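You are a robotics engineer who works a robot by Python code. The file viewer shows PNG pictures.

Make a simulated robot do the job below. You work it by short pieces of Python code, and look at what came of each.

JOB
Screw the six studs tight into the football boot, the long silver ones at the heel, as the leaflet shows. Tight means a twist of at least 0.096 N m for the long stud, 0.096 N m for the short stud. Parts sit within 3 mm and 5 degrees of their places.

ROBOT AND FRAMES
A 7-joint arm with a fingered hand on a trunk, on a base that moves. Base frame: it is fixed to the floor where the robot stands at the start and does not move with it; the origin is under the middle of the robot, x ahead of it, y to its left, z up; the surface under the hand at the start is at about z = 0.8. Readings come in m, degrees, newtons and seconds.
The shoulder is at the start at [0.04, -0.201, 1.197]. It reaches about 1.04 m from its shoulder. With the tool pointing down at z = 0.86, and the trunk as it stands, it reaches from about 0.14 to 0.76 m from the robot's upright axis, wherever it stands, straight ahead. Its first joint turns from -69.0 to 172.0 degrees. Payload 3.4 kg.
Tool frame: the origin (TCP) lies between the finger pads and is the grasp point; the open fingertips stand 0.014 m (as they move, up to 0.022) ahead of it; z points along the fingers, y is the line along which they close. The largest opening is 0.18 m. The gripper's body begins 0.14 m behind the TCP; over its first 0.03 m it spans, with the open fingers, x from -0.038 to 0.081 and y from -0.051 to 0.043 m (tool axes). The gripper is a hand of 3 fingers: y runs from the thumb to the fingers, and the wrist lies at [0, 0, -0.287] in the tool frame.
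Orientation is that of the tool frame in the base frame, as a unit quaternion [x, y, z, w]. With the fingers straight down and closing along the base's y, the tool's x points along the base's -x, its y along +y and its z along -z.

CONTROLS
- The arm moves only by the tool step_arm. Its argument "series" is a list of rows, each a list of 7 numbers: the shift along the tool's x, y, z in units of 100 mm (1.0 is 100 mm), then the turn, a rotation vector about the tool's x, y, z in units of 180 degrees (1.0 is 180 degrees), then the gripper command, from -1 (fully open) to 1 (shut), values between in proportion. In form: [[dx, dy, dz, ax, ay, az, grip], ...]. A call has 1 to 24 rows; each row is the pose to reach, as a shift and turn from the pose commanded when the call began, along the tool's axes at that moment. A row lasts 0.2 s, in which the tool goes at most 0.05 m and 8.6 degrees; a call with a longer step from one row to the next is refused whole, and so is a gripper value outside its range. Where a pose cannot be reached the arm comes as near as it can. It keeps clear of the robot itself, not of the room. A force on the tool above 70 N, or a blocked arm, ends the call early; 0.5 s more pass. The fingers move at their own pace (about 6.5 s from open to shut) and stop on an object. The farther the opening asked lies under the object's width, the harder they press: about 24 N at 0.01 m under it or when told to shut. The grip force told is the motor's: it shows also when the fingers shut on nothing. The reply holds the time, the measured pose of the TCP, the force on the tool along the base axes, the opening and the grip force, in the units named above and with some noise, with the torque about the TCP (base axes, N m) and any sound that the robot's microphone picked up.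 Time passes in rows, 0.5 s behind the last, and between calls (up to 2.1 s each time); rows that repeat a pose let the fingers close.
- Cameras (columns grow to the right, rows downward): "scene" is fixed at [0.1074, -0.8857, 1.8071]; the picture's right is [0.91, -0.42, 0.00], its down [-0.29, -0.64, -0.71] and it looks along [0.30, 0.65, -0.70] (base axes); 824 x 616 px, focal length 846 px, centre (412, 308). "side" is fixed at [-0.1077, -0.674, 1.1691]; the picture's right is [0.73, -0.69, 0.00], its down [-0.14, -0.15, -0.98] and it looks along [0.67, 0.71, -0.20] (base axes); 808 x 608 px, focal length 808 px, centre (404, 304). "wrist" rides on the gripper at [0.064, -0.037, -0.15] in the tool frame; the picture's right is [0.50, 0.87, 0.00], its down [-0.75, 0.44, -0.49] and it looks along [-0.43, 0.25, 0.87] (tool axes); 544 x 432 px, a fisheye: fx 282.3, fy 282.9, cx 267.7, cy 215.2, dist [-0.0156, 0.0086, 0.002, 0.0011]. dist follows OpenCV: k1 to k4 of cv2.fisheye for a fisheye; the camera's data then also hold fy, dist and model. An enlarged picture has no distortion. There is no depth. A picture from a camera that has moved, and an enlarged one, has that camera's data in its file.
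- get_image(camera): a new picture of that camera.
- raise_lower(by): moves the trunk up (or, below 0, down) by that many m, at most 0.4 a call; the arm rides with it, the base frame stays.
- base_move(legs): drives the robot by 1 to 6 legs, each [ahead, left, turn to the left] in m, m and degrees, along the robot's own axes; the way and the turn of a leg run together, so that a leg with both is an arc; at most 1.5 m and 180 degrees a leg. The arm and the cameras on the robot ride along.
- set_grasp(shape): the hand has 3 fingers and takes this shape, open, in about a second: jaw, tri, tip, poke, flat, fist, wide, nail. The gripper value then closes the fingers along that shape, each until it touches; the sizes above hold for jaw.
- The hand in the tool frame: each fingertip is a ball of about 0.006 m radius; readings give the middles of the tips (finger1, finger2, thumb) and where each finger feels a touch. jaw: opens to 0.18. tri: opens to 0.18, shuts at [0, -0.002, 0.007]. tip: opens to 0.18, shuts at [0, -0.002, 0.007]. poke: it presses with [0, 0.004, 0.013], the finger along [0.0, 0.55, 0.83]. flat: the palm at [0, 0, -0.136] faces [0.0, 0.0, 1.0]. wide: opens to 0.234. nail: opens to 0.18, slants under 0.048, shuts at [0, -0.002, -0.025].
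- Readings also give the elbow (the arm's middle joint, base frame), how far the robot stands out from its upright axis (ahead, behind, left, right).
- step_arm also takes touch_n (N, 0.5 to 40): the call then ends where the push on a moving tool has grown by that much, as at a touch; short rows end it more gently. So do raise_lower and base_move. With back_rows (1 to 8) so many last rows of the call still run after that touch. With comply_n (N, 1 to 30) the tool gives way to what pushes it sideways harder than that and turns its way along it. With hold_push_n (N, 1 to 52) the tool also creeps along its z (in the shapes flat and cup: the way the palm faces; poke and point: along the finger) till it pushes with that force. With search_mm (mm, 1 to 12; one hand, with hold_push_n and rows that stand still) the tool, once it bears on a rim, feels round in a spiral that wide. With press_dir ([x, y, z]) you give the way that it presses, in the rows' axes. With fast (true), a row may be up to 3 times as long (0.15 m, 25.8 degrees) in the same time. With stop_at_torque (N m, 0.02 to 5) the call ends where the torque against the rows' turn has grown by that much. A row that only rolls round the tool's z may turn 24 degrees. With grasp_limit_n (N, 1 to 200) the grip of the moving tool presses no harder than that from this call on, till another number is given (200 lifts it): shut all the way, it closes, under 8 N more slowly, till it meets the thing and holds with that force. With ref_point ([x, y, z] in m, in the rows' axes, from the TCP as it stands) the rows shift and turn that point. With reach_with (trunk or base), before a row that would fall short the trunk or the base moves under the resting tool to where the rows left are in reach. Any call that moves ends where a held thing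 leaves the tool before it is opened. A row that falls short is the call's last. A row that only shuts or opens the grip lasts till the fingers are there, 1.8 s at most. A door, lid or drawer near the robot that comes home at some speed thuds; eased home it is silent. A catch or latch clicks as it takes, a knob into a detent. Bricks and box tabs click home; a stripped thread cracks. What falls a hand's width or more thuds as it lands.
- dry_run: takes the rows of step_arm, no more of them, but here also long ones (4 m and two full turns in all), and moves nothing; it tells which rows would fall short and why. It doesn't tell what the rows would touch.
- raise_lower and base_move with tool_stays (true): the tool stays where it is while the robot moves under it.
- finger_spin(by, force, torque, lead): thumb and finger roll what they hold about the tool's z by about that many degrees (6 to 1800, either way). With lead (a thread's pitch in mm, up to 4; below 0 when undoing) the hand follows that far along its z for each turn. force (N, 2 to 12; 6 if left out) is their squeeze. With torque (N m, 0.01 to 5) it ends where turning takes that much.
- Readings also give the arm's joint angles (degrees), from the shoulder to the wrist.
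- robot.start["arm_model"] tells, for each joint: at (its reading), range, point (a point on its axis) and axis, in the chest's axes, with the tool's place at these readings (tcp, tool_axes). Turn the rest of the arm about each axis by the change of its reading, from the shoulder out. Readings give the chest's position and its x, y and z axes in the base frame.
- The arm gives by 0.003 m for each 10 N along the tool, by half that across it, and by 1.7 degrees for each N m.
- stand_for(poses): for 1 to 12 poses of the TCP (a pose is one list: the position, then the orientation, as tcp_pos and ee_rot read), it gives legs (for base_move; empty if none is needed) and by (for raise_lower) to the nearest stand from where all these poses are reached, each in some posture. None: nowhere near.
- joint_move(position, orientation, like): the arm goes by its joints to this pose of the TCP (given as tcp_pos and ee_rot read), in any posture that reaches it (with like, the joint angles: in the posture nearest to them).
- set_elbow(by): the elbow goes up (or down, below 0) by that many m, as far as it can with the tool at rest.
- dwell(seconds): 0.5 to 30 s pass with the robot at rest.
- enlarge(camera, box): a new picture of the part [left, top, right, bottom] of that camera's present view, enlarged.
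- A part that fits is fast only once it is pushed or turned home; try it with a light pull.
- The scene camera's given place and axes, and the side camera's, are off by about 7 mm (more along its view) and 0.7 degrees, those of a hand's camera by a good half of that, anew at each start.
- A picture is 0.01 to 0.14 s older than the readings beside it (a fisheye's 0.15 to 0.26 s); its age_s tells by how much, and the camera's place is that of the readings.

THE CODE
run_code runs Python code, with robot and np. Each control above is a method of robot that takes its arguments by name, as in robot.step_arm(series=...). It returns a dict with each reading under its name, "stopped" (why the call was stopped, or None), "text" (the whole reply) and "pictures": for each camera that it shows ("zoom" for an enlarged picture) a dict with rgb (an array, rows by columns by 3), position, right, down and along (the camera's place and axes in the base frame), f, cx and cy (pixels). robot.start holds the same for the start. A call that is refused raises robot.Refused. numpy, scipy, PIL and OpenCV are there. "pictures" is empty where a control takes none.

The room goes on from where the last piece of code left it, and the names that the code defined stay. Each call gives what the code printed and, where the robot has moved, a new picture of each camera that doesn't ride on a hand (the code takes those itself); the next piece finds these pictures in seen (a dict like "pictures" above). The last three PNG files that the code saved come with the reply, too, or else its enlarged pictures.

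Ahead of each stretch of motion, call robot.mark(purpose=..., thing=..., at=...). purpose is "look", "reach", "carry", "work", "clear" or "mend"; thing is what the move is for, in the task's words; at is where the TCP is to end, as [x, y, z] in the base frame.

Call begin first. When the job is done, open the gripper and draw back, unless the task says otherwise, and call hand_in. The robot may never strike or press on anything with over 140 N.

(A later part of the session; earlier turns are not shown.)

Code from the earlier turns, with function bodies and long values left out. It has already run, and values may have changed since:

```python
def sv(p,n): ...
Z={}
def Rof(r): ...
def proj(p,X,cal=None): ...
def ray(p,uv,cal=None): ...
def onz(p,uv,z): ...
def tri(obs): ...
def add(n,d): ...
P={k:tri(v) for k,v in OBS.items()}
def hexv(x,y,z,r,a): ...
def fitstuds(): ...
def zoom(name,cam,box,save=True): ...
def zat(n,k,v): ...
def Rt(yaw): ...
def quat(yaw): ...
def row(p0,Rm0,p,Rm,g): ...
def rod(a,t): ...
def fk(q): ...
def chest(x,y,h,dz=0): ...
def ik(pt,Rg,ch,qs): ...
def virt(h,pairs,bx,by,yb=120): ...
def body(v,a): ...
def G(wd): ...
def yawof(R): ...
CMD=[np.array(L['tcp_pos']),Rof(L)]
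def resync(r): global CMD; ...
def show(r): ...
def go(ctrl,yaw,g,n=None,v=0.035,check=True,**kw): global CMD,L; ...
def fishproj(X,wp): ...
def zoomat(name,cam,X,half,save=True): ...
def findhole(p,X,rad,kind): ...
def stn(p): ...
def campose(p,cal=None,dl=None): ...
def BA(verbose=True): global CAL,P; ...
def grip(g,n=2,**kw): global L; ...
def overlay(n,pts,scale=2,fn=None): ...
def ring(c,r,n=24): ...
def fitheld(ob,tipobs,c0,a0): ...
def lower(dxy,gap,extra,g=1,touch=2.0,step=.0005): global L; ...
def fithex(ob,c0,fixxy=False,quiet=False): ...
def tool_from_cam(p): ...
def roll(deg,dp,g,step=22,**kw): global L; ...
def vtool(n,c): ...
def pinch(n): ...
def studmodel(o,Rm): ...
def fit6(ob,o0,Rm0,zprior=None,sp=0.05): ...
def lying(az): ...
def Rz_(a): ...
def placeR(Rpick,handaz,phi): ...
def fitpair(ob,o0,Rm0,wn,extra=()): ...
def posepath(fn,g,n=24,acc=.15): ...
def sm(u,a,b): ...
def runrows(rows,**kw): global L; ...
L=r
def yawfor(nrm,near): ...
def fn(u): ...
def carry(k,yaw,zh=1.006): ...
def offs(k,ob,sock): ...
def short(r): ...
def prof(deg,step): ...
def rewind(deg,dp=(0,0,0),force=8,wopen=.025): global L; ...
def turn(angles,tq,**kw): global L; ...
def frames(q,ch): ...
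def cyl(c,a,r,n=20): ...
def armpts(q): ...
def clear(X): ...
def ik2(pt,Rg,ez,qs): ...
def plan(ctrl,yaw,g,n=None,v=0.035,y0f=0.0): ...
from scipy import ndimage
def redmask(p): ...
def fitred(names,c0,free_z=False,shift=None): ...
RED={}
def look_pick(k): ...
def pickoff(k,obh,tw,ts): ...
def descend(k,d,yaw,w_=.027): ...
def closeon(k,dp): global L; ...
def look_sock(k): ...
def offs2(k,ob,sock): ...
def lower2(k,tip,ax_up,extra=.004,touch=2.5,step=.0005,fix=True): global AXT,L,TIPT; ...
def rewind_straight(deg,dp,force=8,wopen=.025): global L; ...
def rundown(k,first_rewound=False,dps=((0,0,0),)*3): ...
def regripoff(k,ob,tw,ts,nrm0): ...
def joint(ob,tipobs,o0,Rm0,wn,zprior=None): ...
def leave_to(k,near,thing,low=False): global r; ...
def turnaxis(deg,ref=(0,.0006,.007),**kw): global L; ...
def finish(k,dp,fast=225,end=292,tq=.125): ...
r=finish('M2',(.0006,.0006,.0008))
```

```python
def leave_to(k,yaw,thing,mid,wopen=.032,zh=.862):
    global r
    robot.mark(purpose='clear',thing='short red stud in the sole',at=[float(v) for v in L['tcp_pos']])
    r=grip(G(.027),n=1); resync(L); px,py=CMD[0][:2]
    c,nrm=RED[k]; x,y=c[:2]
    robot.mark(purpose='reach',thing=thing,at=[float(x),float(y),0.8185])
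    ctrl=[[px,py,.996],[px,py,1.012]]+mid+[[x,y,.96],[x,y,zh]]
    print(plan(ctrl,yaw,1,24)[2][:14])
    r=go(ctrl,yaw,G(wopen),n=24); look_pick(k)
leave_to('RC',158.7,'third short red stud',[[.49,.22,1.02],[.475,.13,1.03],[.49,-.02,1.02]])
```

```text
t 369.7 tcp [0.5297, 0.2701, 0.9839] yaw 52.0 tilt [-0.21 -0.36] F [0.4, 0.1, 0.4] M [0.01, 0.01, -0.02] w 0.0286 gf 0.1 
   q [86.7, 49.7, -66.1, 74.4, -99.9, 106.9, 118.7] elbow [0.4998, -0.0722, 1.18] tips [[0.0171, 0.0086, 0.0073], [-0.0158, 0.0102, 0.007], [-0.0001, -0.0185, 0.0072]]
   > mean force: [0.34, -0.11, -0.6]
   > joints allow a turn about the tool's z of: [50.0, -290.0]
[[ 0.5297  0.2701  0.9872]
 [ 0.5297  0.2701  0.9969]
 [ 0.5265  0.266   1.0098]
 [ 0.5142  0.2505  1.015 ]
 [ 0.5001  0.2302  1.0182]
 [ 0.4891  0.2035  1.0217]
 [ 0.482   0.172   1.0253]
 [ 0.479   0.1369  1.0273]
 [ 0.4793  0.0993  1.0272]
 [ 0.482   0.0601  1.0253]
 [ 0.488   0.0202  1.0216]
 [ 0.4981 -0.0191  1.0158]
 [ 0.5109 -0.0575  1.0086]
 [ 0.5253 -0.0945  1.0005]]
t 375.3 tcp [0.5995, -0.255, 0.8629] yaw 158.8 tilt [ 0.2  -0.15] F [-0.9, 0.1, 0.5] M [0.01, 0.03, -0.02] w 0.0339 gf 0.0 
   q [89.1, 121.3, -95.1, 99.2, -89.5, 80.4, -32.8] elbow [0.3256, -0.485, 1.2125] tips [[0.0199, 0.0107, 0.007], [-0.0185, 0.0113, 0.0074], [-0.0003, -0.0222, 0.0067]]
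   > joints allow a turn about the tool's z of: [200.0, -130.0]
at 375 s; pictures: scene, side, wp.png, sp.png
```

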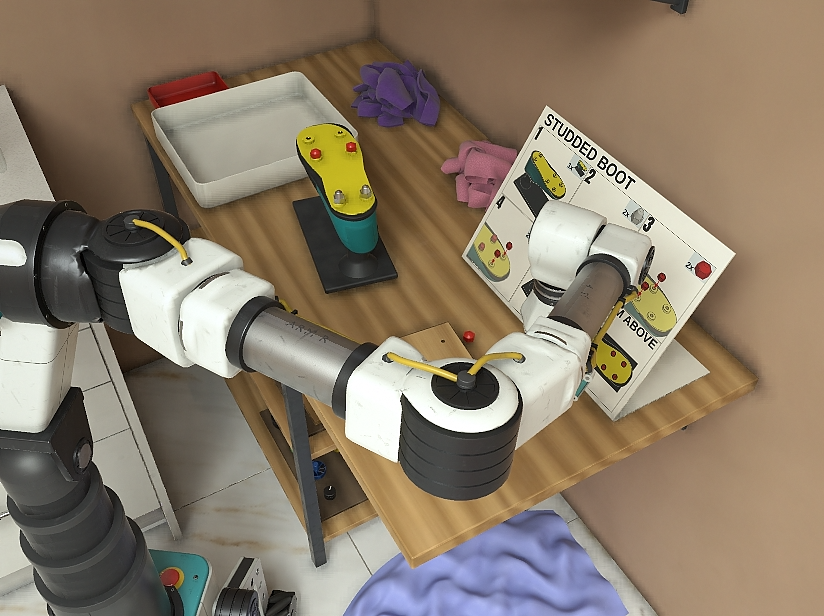

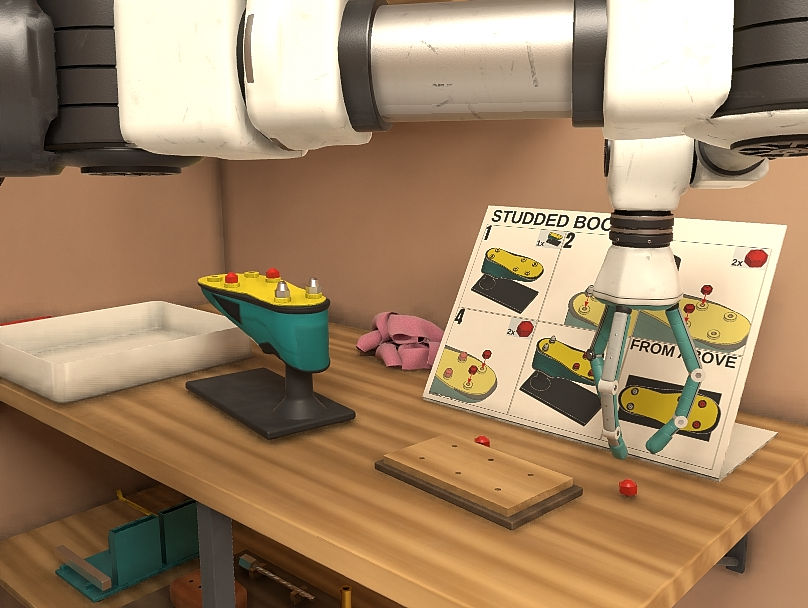

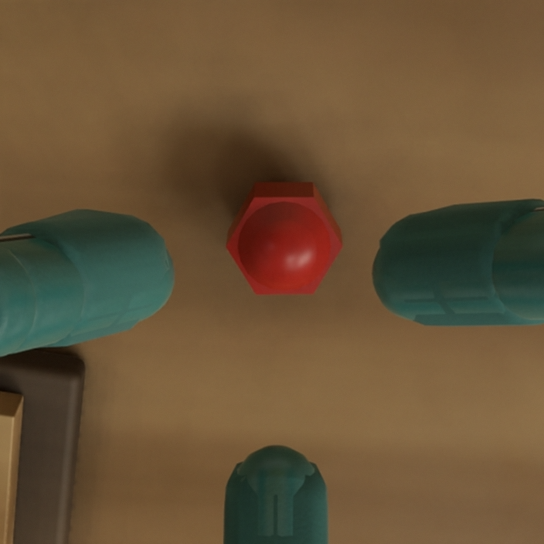

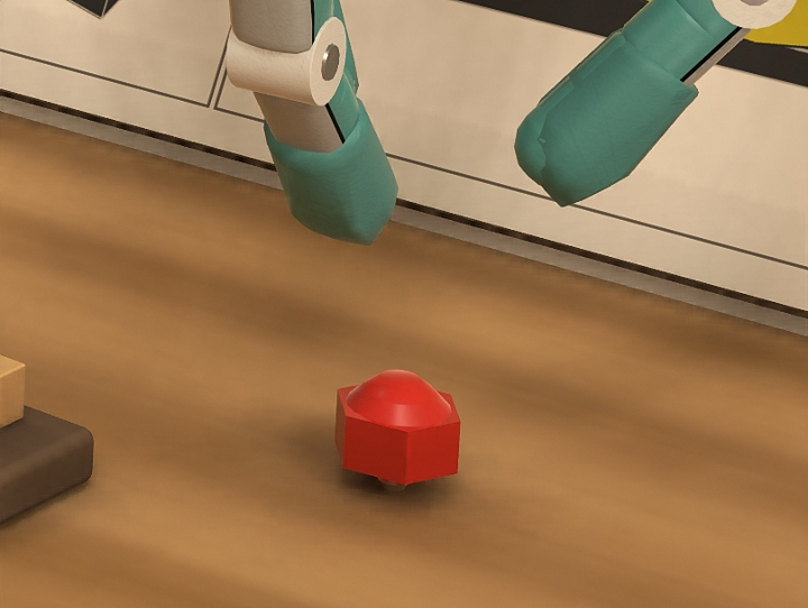

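```python
d=pickoff('RC',[('wp','t',[(254,197),(314,197),(343,245),(313,293),(256,294),(226,246)]),('wp','b',[(255,182),(313,182)]),('sp','t',[(337,389),(346,418),(407,432),(461,420),(453,395)]),('sp','b',[(343,469),(406,485),(458,473)])],[(418,272),(276,486),(130,268)],[(554,147),(356,190),None])
d=d+Rof(L)@[.0003,-.0008,0]
descend('RC',d,158.7)
```

```text
rms 0.688653009188809 station [ 0.1264 -0.1946  0.2647] tips-reading [-0.5009  0.5528  0.242 ]
[ -0.2499  -1.3263 -50.67  ] [ -0.4975  -1.0649 -44.7333] [ -0.8959  -0.8145 -57.5   ] normal 9.22836795801085
[-0.0004 -0.0012 -0.0448]
t 378.0 tcp [0.6012, -0.2561, 0.8175] yaw 158.8 tilt [ 0.11 -0.02] F [0.6, -0.1, -0.5] M [0.01, 0.03, 0.02] w 0.0277 gf 0.0 
   q [89.9, 119.8, -102.1, 97.6, -90.6, 74.1, -32.8] elbow [0.3375, -0.4795, 1.2051] tips [[0.0171, 0.0097, 0.0069], [-0.0167, 0.0101, 0.0075], [0.0008, -0.0195, 0.0076]]
   > joints allow a turn about the tool's z of: [200.0, -130.0]
at 378 s; pictures: scene, side, wp.png, sp.png
```

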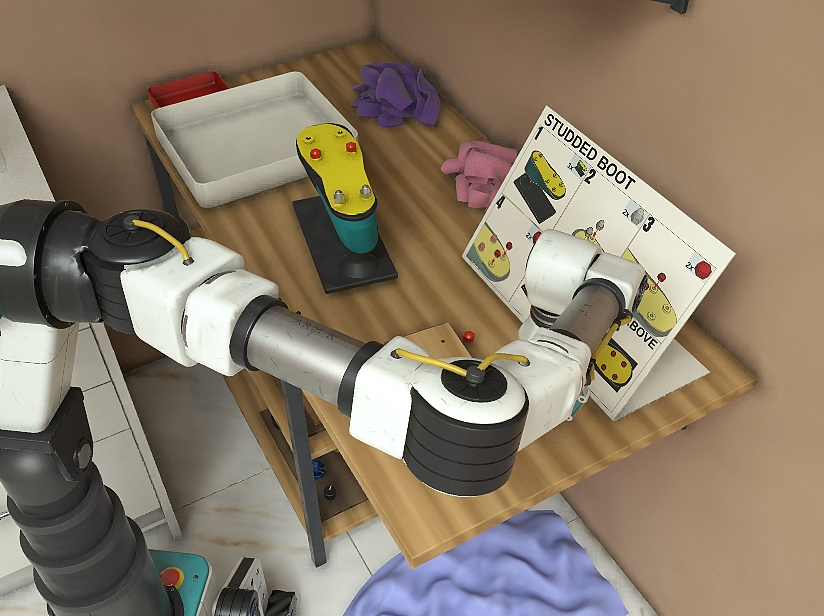

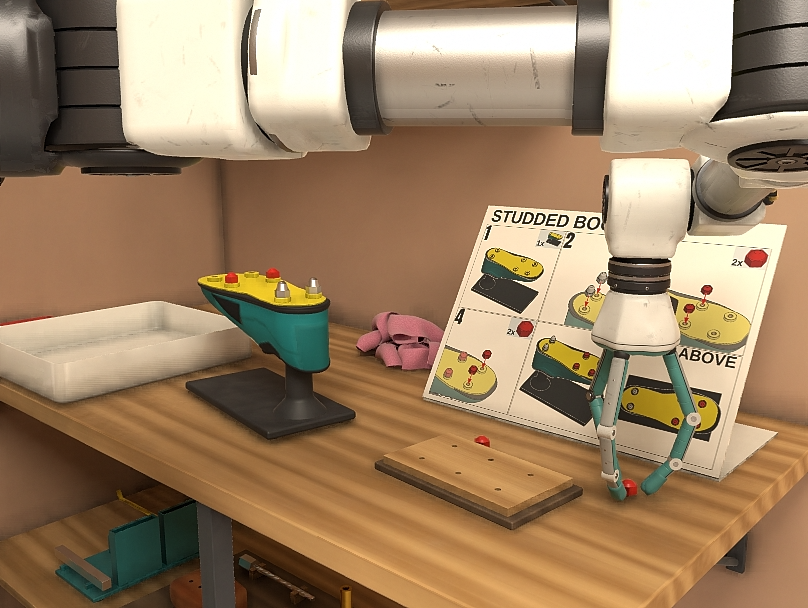

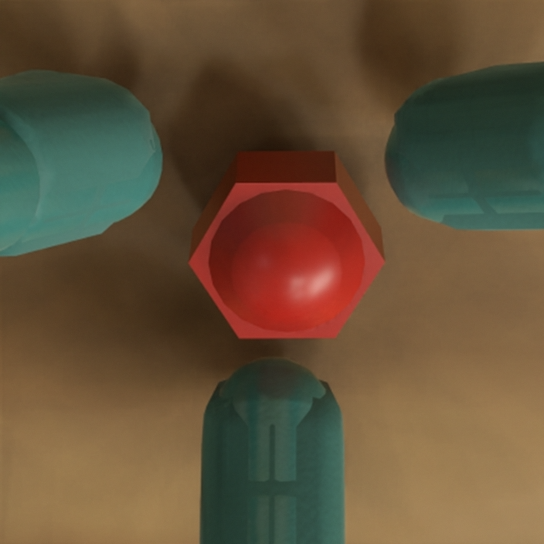

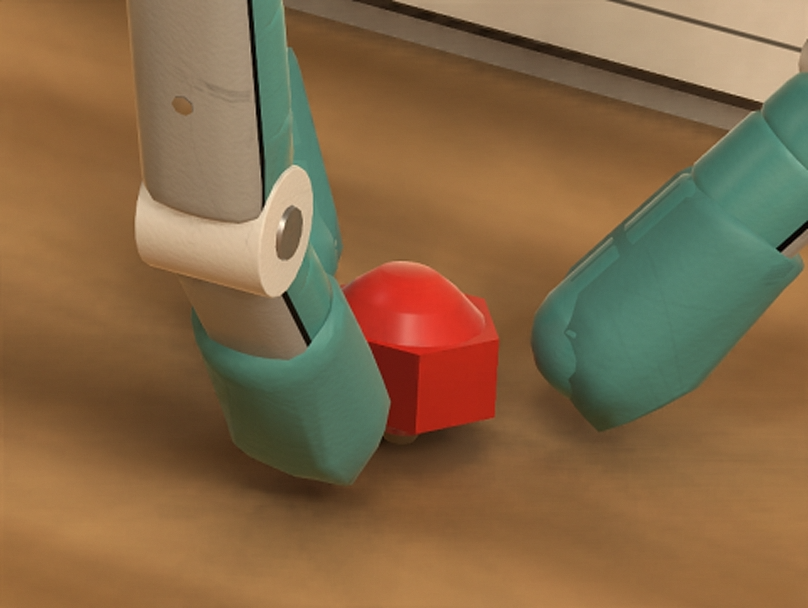

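```python
def nudge(du,dv,gain=1.25):
    global r
    dt=(np.array([.5,.866,0])*du/10.0+np.array([-.866,.5,0])*dv/9.2)*1e-3*gain
    resync(L); r=go([CMD[0]+CMD[1]@dt],CMD[1],G(.027),n=3,check=False)
def redtop():
    p=zoom('wp','wrist',[220,150,310,240]); m=redmask(p)>.1; lab,n=ndimage.label(ndimage.binary_opening(m,iterations=2)); m=lab==np.argmax(np.bincount(lab.ravel())[1:])+1
    ys,xs=np.nonzero(m); return (xs.min()+xs.max()+1)/2, ys.max()+1-78
print(redtop()); nudge(9,-12); u,v=redtop(); print(u,v)
if np.hypot(u-278,v-272)<10: r=grip(1,grasp_limit_n=10)
zoom('wp','wrist',[220,150,310,240]); zoomat('sp','side',RED['RC'][0]+[0,0,.01],30)
```

```text
(np.float64(286.0), np.int64(262))
t 379.1 tcp [0.6005, -0.2561, 0.8183] yaw 158.8 tilt [ 0.2  -0.15] F [-0.5, -0.3, -0.1] M [0.0, -0.02, 0.02] w 0.0277 gf 0.0 
   q [89.8, 119.8, -102.1, 97.4, -90.5, 74.1, -33.0] elbow [0.3375, -0.4795, 1.2051] tips [[0.0171, 0.0097, 0.0069], [-0.0167, 0.0101, 0.0075], [0.0008, -0.0195, 0.0076]]
   > joints allow a turn about the tool's z of: [200.0, -130.0]
282.0 284
at 379 s; pictures: scene, side, wp.png, sp.png
```

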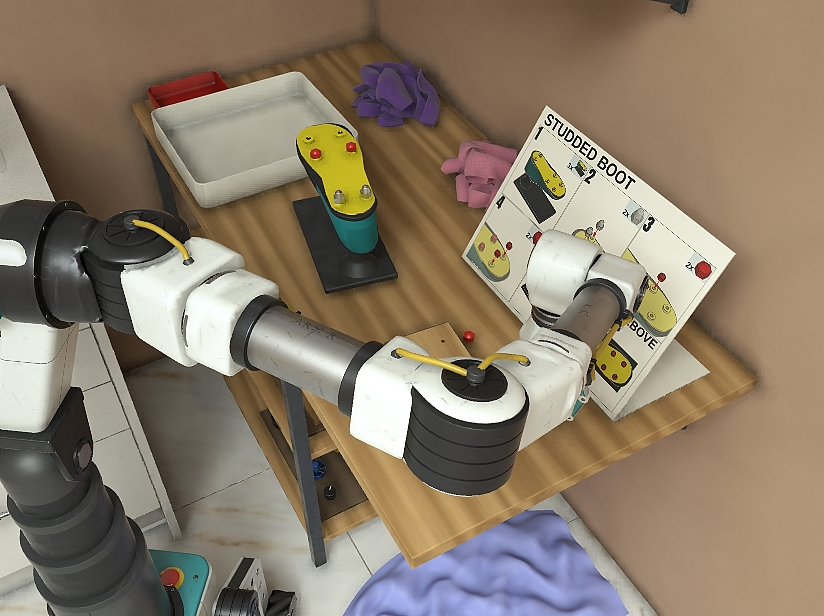

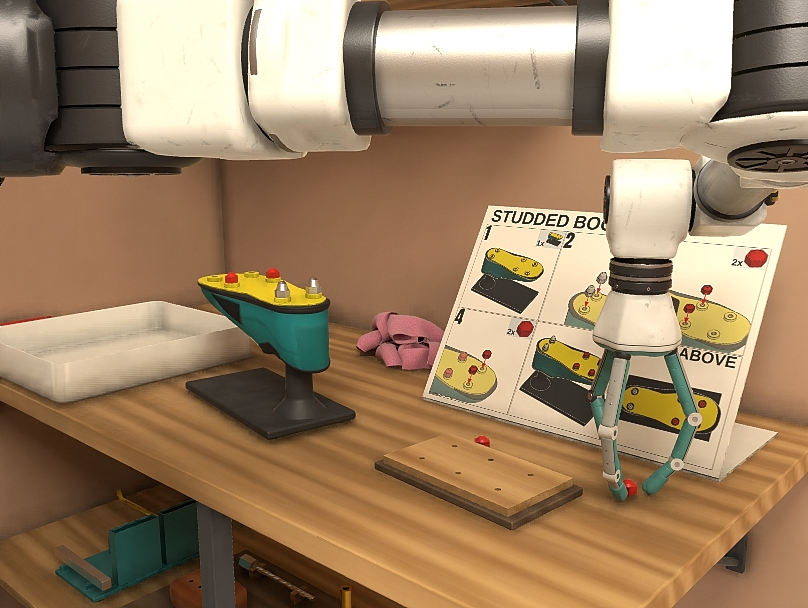

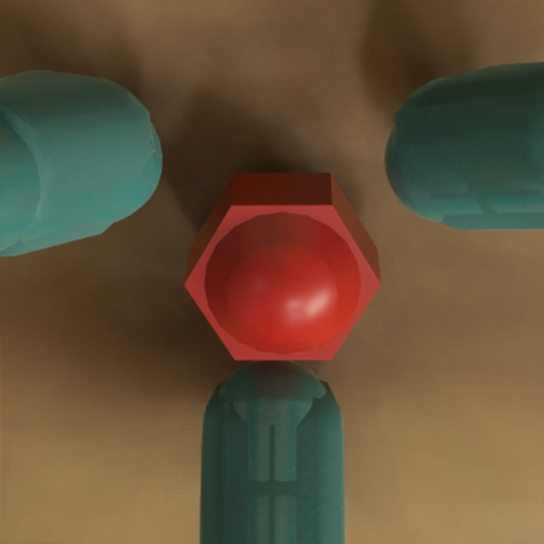

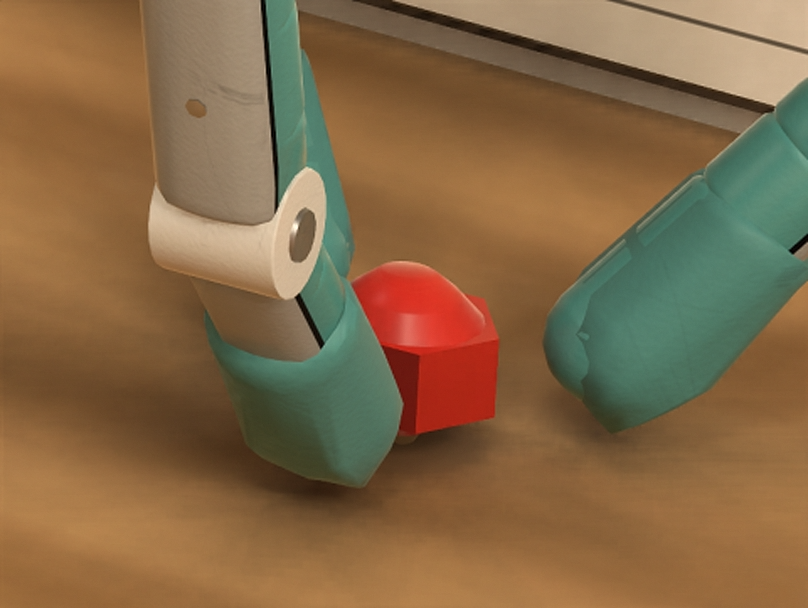

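```python
r=grip(1,grasp_limit_n=10)
zoom('wp','wrist',[220,150,310,240]); zoomat('sp','side',RED['RC'][0]+[0,0,.01],30)
```

```text
t 380.4 tcp [0.6008, -0.2561, 0.8179] yaw 158.8 tilt [ 0.2  -0.15] F [-0.1, -0.7, -0.2] M [0.0, -0.01, -0.02] w 0.0187 gf 7.0 
   q [89.8, 119.7, -102.1, 97.3, -90.5, 74.0, -33.0] elbow [0.3375, -0.4795, 1.2051] tips [[0.0135, 0.0086, 0.0067], [-0.0111, 0.0058, 0.0063], [-0.0004, -0.0139, 0.005]]
   > mean force: [-0.03, 0.0, 0.23]
   > touch: [[0.0085, 0.0058, 0.0072], [-0.0062, 0.0051, 0.0076], [-0.0002, -0.0101, 0.0056]]
   > joints allow a turn about the tool's z of: [200.0, -130.0]
at 380 s; pictures: scene, side, wp.png, sp.png
```

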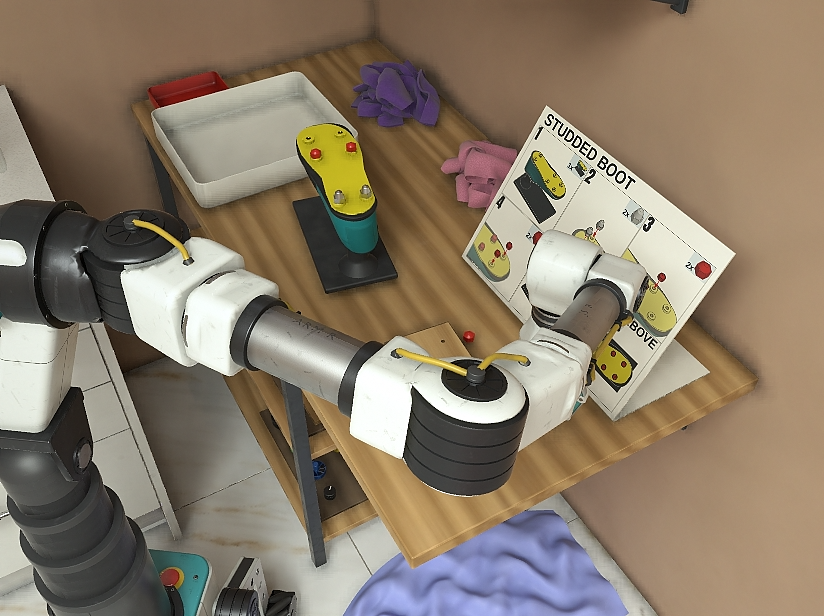

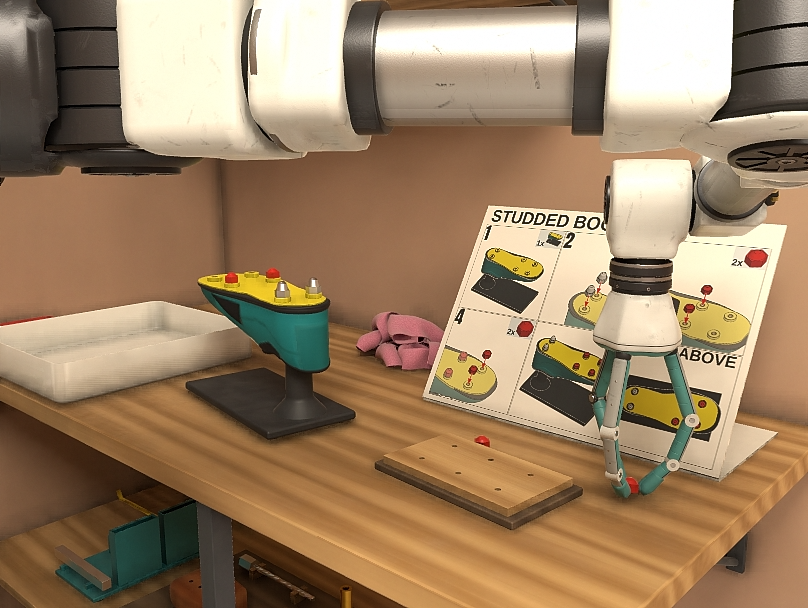

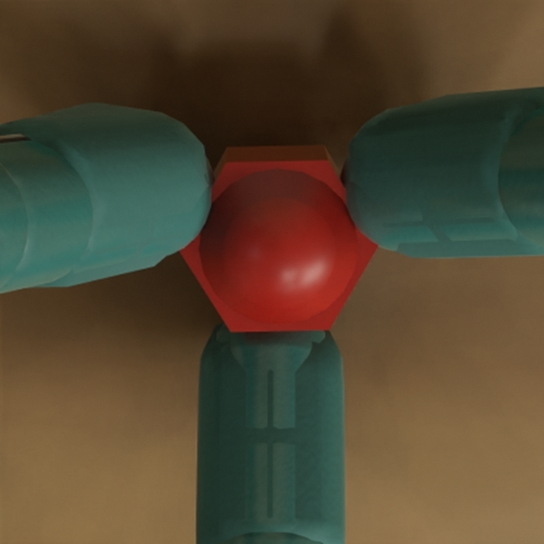

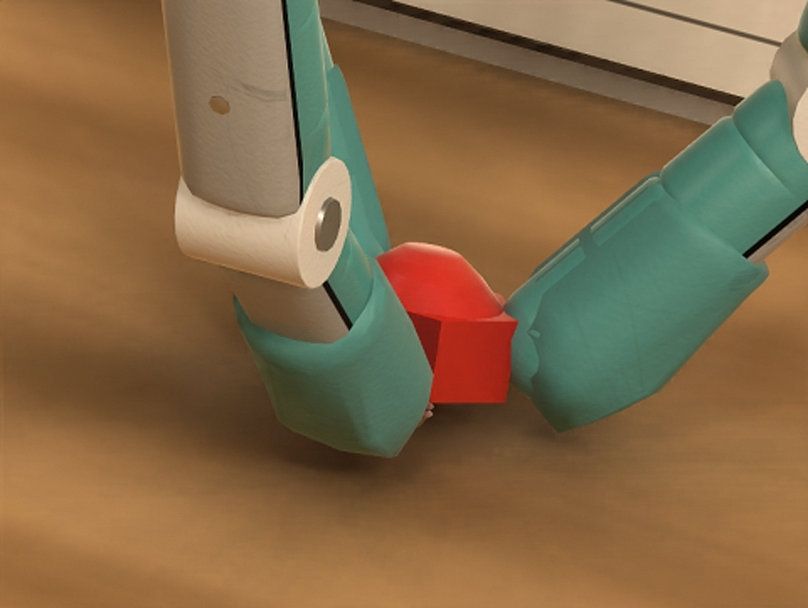

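```python
c,nrm=RED['RC']
o,R,T,ds=joint([('wp','t',[(222,163),(330,160),(379,243),(329,331),(230,332),(179,248)]),('wp','b',[(227,147),(325,145)]),('sp','t',[(441,318),(518,321)]),('sp','b',[(507,403)])],[('wp',0,(406,185)),('wp',1,(271,370)),('wp',2,(153,185)),('sp',0,(563,355))],c+[.001,0,.001],Rz_(nrm-30),'wp')
print('tilt',np.degrees(R[:2,2]),np.degrees(np.arccos(R[2,2])),'tips in stud frame',(T-o)@R*1e3,(o-c)*1e3)
```

```text
rms 1.169138064100219 station [-1.9121  0.778  -0.1255] tips-reading [-1.303  -0.0498  0.1929]
tilt [11.8949  1.183 ] 12.042059251918092 tips in stud frame [[ 11.2195  -8.7635   4.8818]
 [-12.8804  -6.0563   0.9659]
 [ -1.564   13.4896   5.8753]] [ 1.2431 -0.3915  1.6291]
at 380 s; pictures: none, as the robot has not moved
```

```python
aim=o-R[:,2]*.003; resync(L); tgt=CMD[0]+(P['B6']-aim)+[0,0,.014]; print(tgt)
robot.mark(purpose='mend',thing='straighten the short red stud in a hole of the board',at=[float(tgt[0]),float(tgt[1]),0.8328])
r=go([CMD[0]+[0,0,.05],tgt+[0,0,.025],tgt],158.7,1,n=12)
zoom('wh','wrist',[220,135,310,225]); zoomat('sh','side',P['B6']+[0,0,.012],32)
```

```text
[ 0.538  -0.178   0.8463]
t 383.2 tcp [0.541, -0.1768, 0.8475] yaw 158.8 tilt [-0.2   0.15] F [0.3, 0.0, -0.3] M [0.0, 0.02, -0.01] w 0.0183 gf 7.0 
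   q [87.7, 117.7, -96.2, 111.6, -91.7, 78.1, -16.6] elbow [0.3511, -0.4723, 1.2121] tips [[0.0131, 0.007, 0.0075], [-0.0111, 0.0058, 0.0063], [-0.0004, -0.0139, 0.005]]
   > touch: [[0.0097, 0.0052, 0.0068], [-0.0073, 0.0041, 0.0083], [0.0003, -0.01, 0.0058]]
   > joints allow a turn about the tool's z of: [190.0, -150.0]
at 383 s; pictures: scene, side, wh.png, sh.png
```

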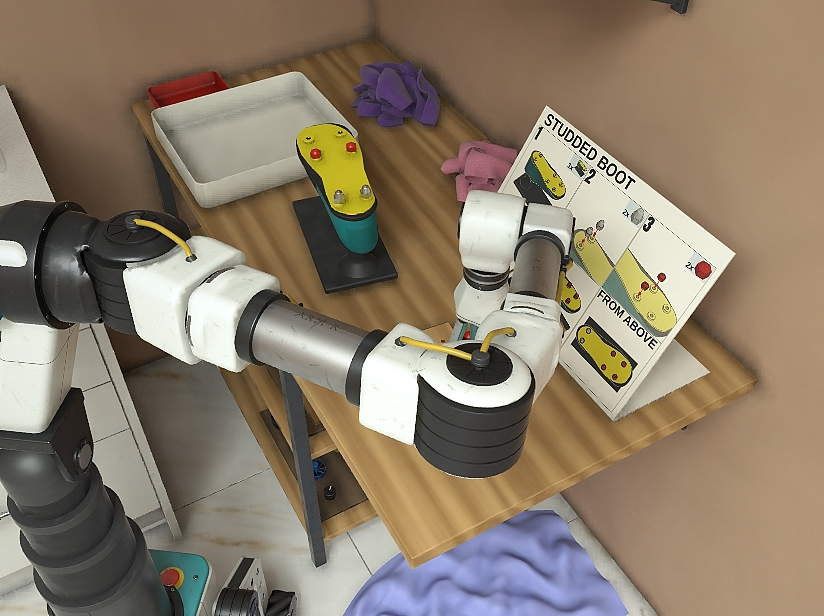

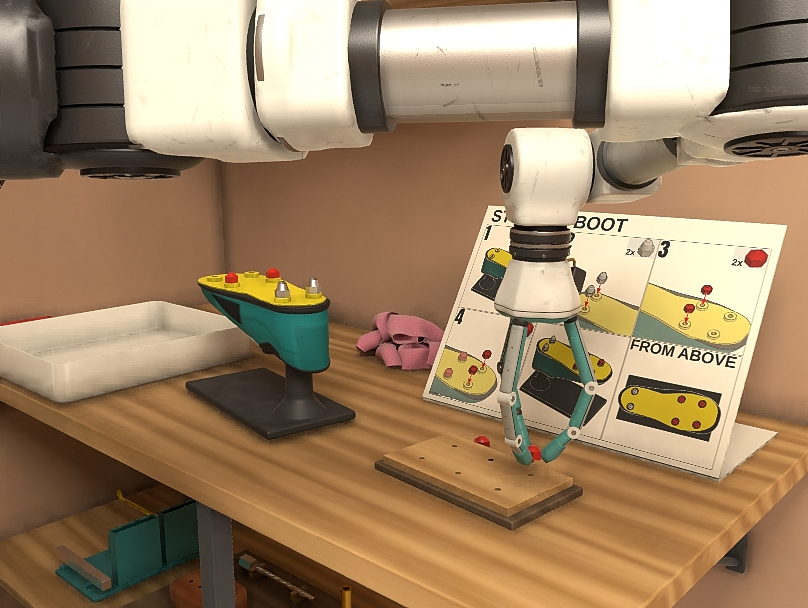

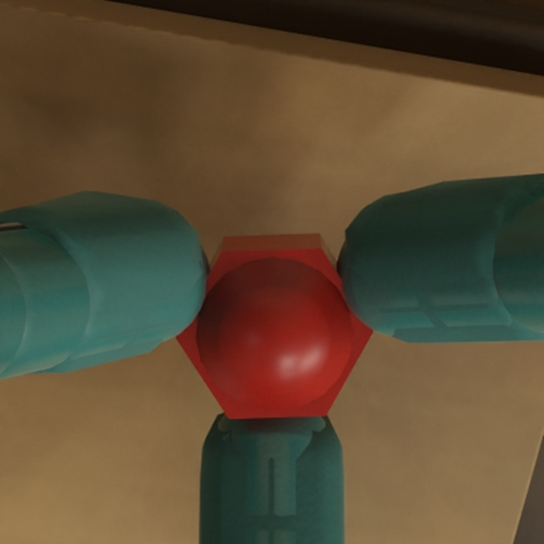

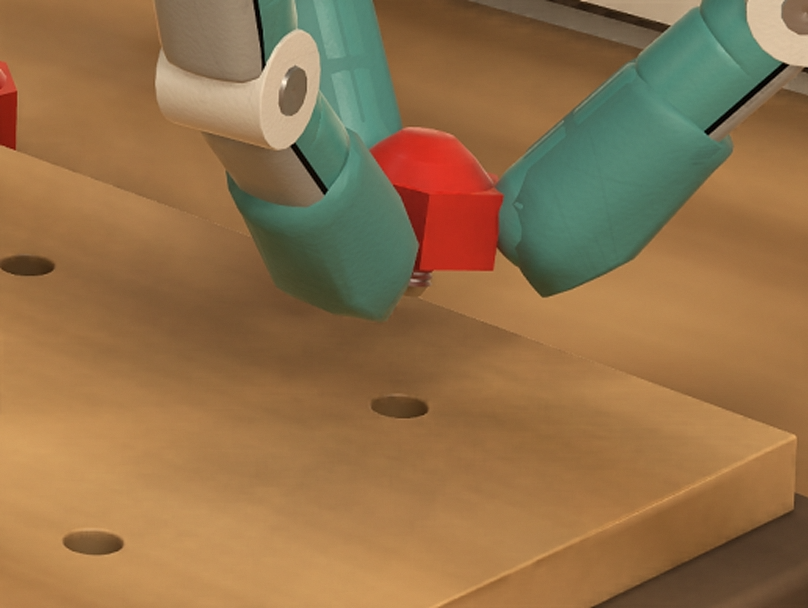

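```python
B5=(P['B4']+P['B6'])/2; ex=[]
for nm,X in [('B5',B5),('B3',P['B3']),('B2',P['B2'])]:
    p=zoomat('wh'+nm,'wrist',X,35,save=False); campose(p)
    try:
        uv,c_,rad,rms=findhole(p,X,.0035,'board'); print(nm,(c_-X)*1e3,rad,rms)
        if rms<.12 and abs(rad-.0032)<.0003: ex+=[('wh'+nm,X,uv)]
    except Exception as e: print(nm,e)
campose(Z['wh'])
o8,R8=fitpair([('wh','t',[(218,251),(325,248),(374,331),(326,416),(228,419),(175,335)]),('wh','b',[(223,236),(320,234)]),('sh','t',[(428,193),(503,194)]),('sh','b',[(419,270),(493,270)])],o+np.array(L['tcp_pos'])-[.6008,-.2561,.8179],R,'wh',ex)
aim=o8-R8[:,2]*.0035; print(np.degrees(R8[:2,2]),(aim-P['B6'])*1e3)
```

```text
B5 [ 0.6687 -1.829   0.    ] 0.003126321400426091 0.0539784591778404
B3 [ 1.2088 -3.4341  0.    ] 0.005454250055546542 1.6195796297425027
B2 [ 1.671  -1.8398  0.    ] 0.0031366616449063794 0.0721606826197718
rms 1.2393754689696148 station [0.2376 1.1593 2.4325]
[11.155   1.3722] [ 2.195   1.1958 14.012 ]
at 383 s; pictures: 461_zoom.png, 463_zoom.png, 465_zoom.png
```

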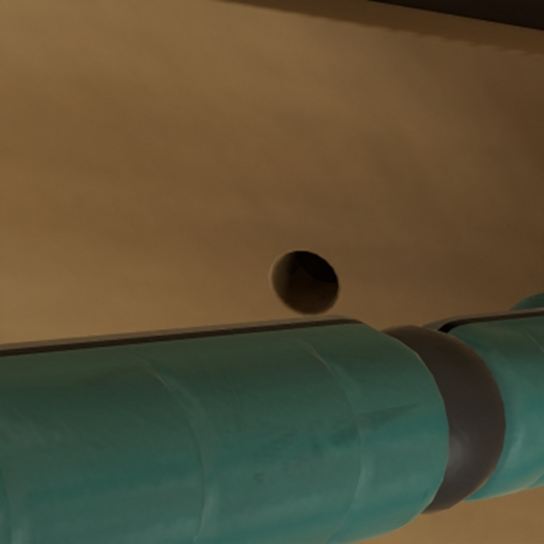

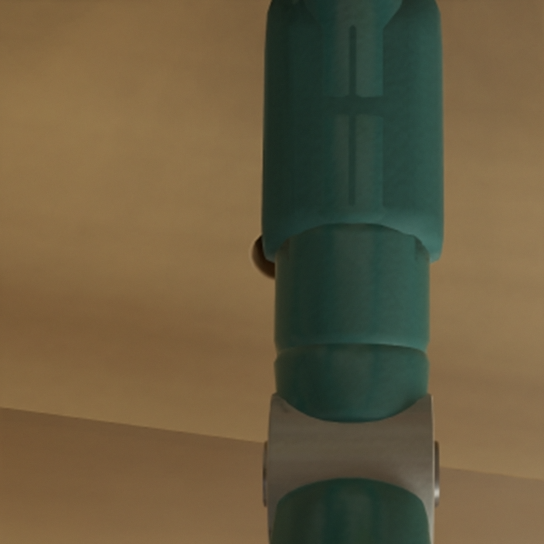

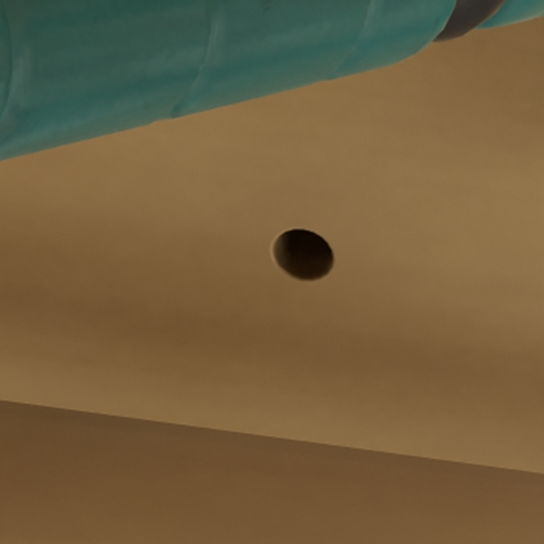

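```python
r=lower(-(aim-P['B6'])[:2],.0128,.003,touch=2.5)
zoom('wh','wrist',[220,150,310,240]); zoomat('sh','side',P['B6']+[0,0,.012],32)
```

```text
t 385.8 tcp [0.5378, -0.1792, 0.8316] yaw 158.8 tilt [-0.43  0.2 ] F [-0.1, -0.6, 1.9] M [-0.01, 0.01, -0.03] w 0.0183 gf 6.9 
   q [88.5, 117.5, -99.1, 111.4, -92.8, 76.2, -16.5] elbow [0.3478, -0.4732, 1.2069] tips [[0.0131, 0.007, 0.0075], [-0.0111, 0.0058, 0.0063], [-0.0004, -0.0139, 0.005]]
   > touch: [[0.0092, 0.0052, 0.0074], [-0.0088, 0.0048, 0.0093], [-0.0001, -0.0102, 0.0065]]
   > joints allow a turn about the tool's z of: [190.0, -150.0]
at 386 s; pictures: scene, side, wh.png, sh.png
```

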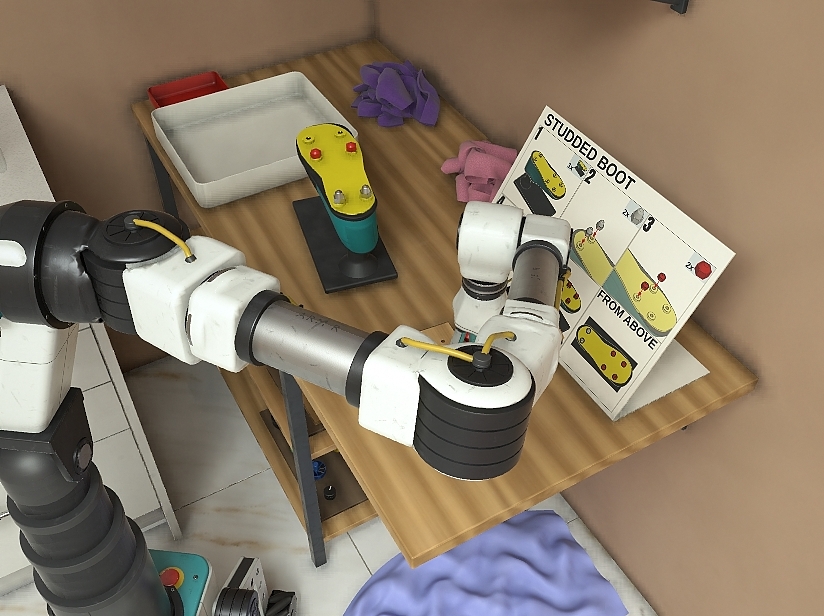

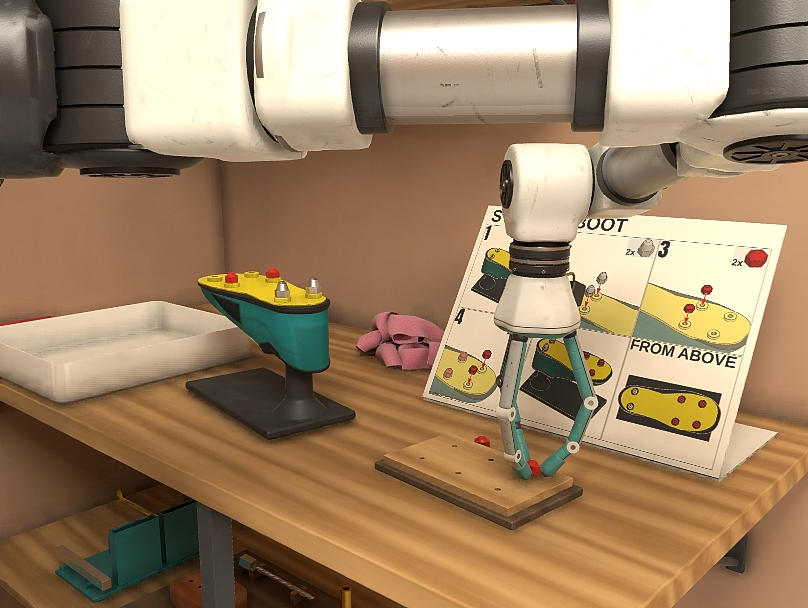

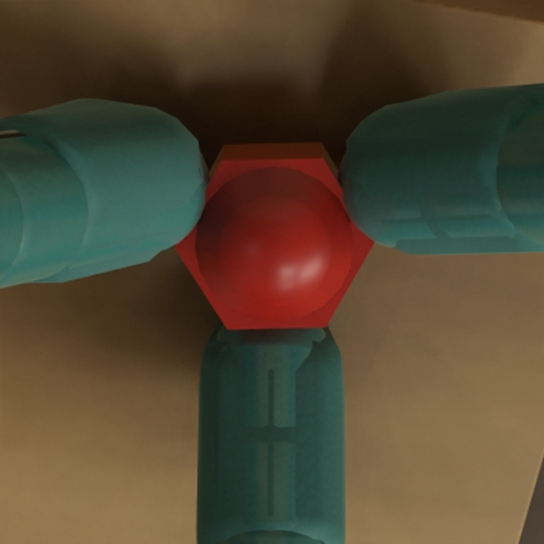

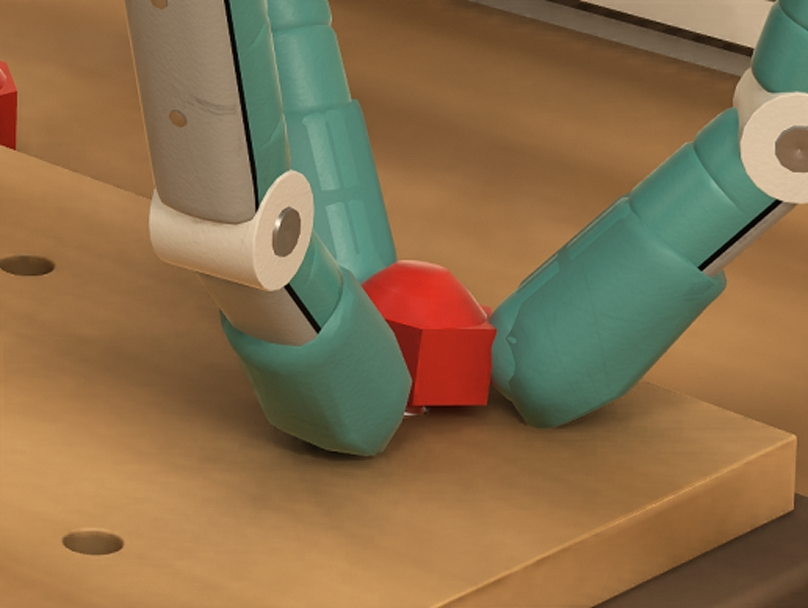

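```python
r=grip(G(.024),n=1)
zoom('wh','wrist',[220,150,310,240]); zoomat('sh','side',P['B6']+[0,0,.012],32)
```

```text
t 387.1 tcp [0.5378, -0.1792, 0.8313] yaw 158.8 tilt [-0.2   0.15] F [1.1, 0.1, 0.7] M [-0.01, 0.0, -0.03] w 0.0241 gf 0.1 
   q [88.5, 117.5, -99.1, 111.4, -92.8, 76.2, -16.5] elbow [0.3478, -0.4732, 1.2069] tips [[0.0147, 0.0081, 0.0072], [-0.0132, 0.0071, 0.0076], [-0.0007, -0.0164, 0.0052]]
   > mean force: [0.26, 0.27, 2.39]
   > touch: [[0.0146, 0.0073, 0.0132], [-0.0111, 0.0082, 0.0123], -]
   > joints allow a turn about the tool's z of: [190.0, -150.0]
at 387 s; pictures: scene, side, wh.png, sh.png
```

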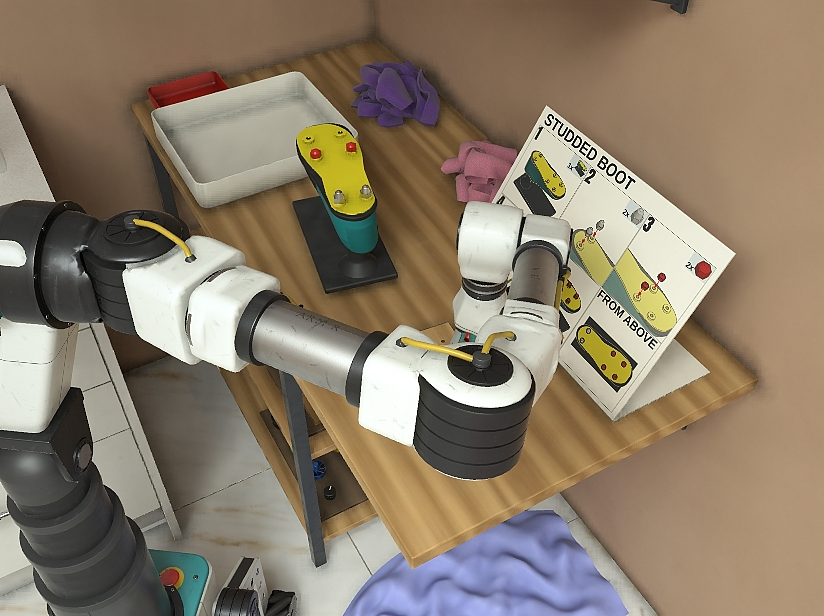

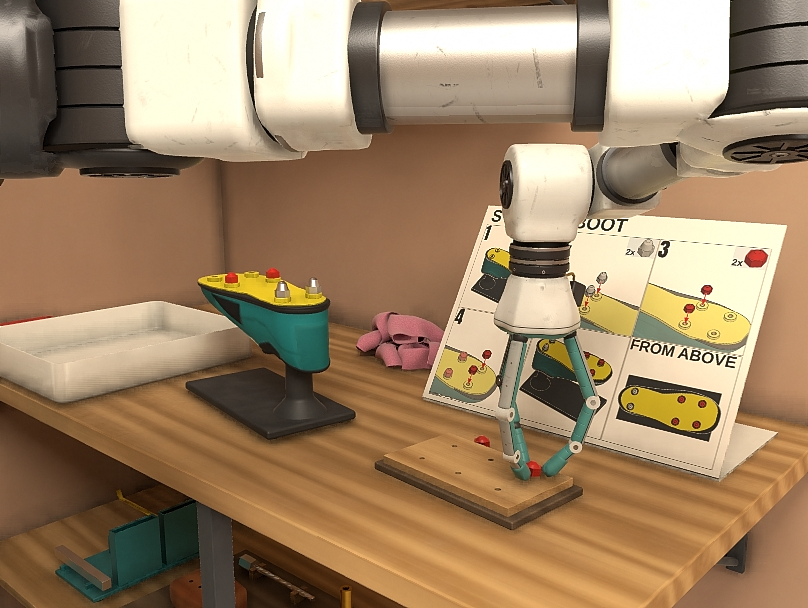

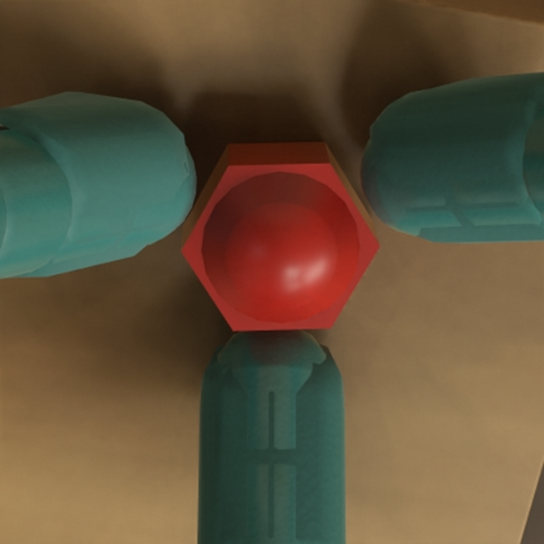

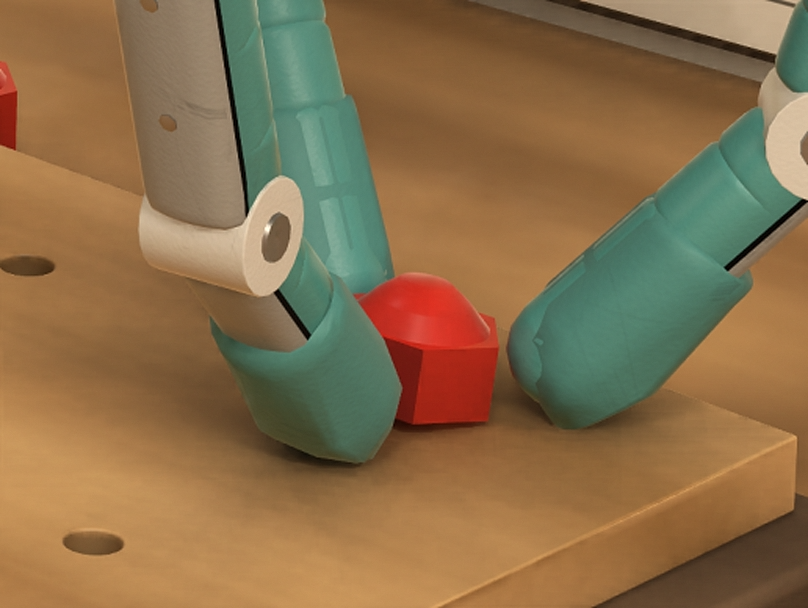

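```python
r=grip(G(.029),n=1)
zoom('wh','wrist',[220,150,310,240]); zoomat('sh','side',P['B6']+[0,0,.012],32)
```

```text
t 388.4 tcp [0.538, -0.1793, 0.8317] yaw 158.8 tilt [-0.32  0.18] F [1.0, -0.1, 2.6] M [-0.01, 0.03, 0.0] w 0.0282 gf 0.0 
   q [88.5, 117.5, -99.1, 111.4, -92.7, 76.2, -16.6] elbow [0.3478, -0.4732, 1.2069] tips [[0.0174, 0.0102, 0.0071], [-0.015, 0.0096, 0.0073], [-0.0002, -0.0178, 0.0059]]
   > mean force: [0.48, 0.33, 2.66]
   > touch: [-, [-0.0154, 0.0089, 0.0143], -]
   > joints allow a turn about the tool's z of: [190.0, -150.0]
at 388 s; pictures: scene, side, wh.png, sh.png
```

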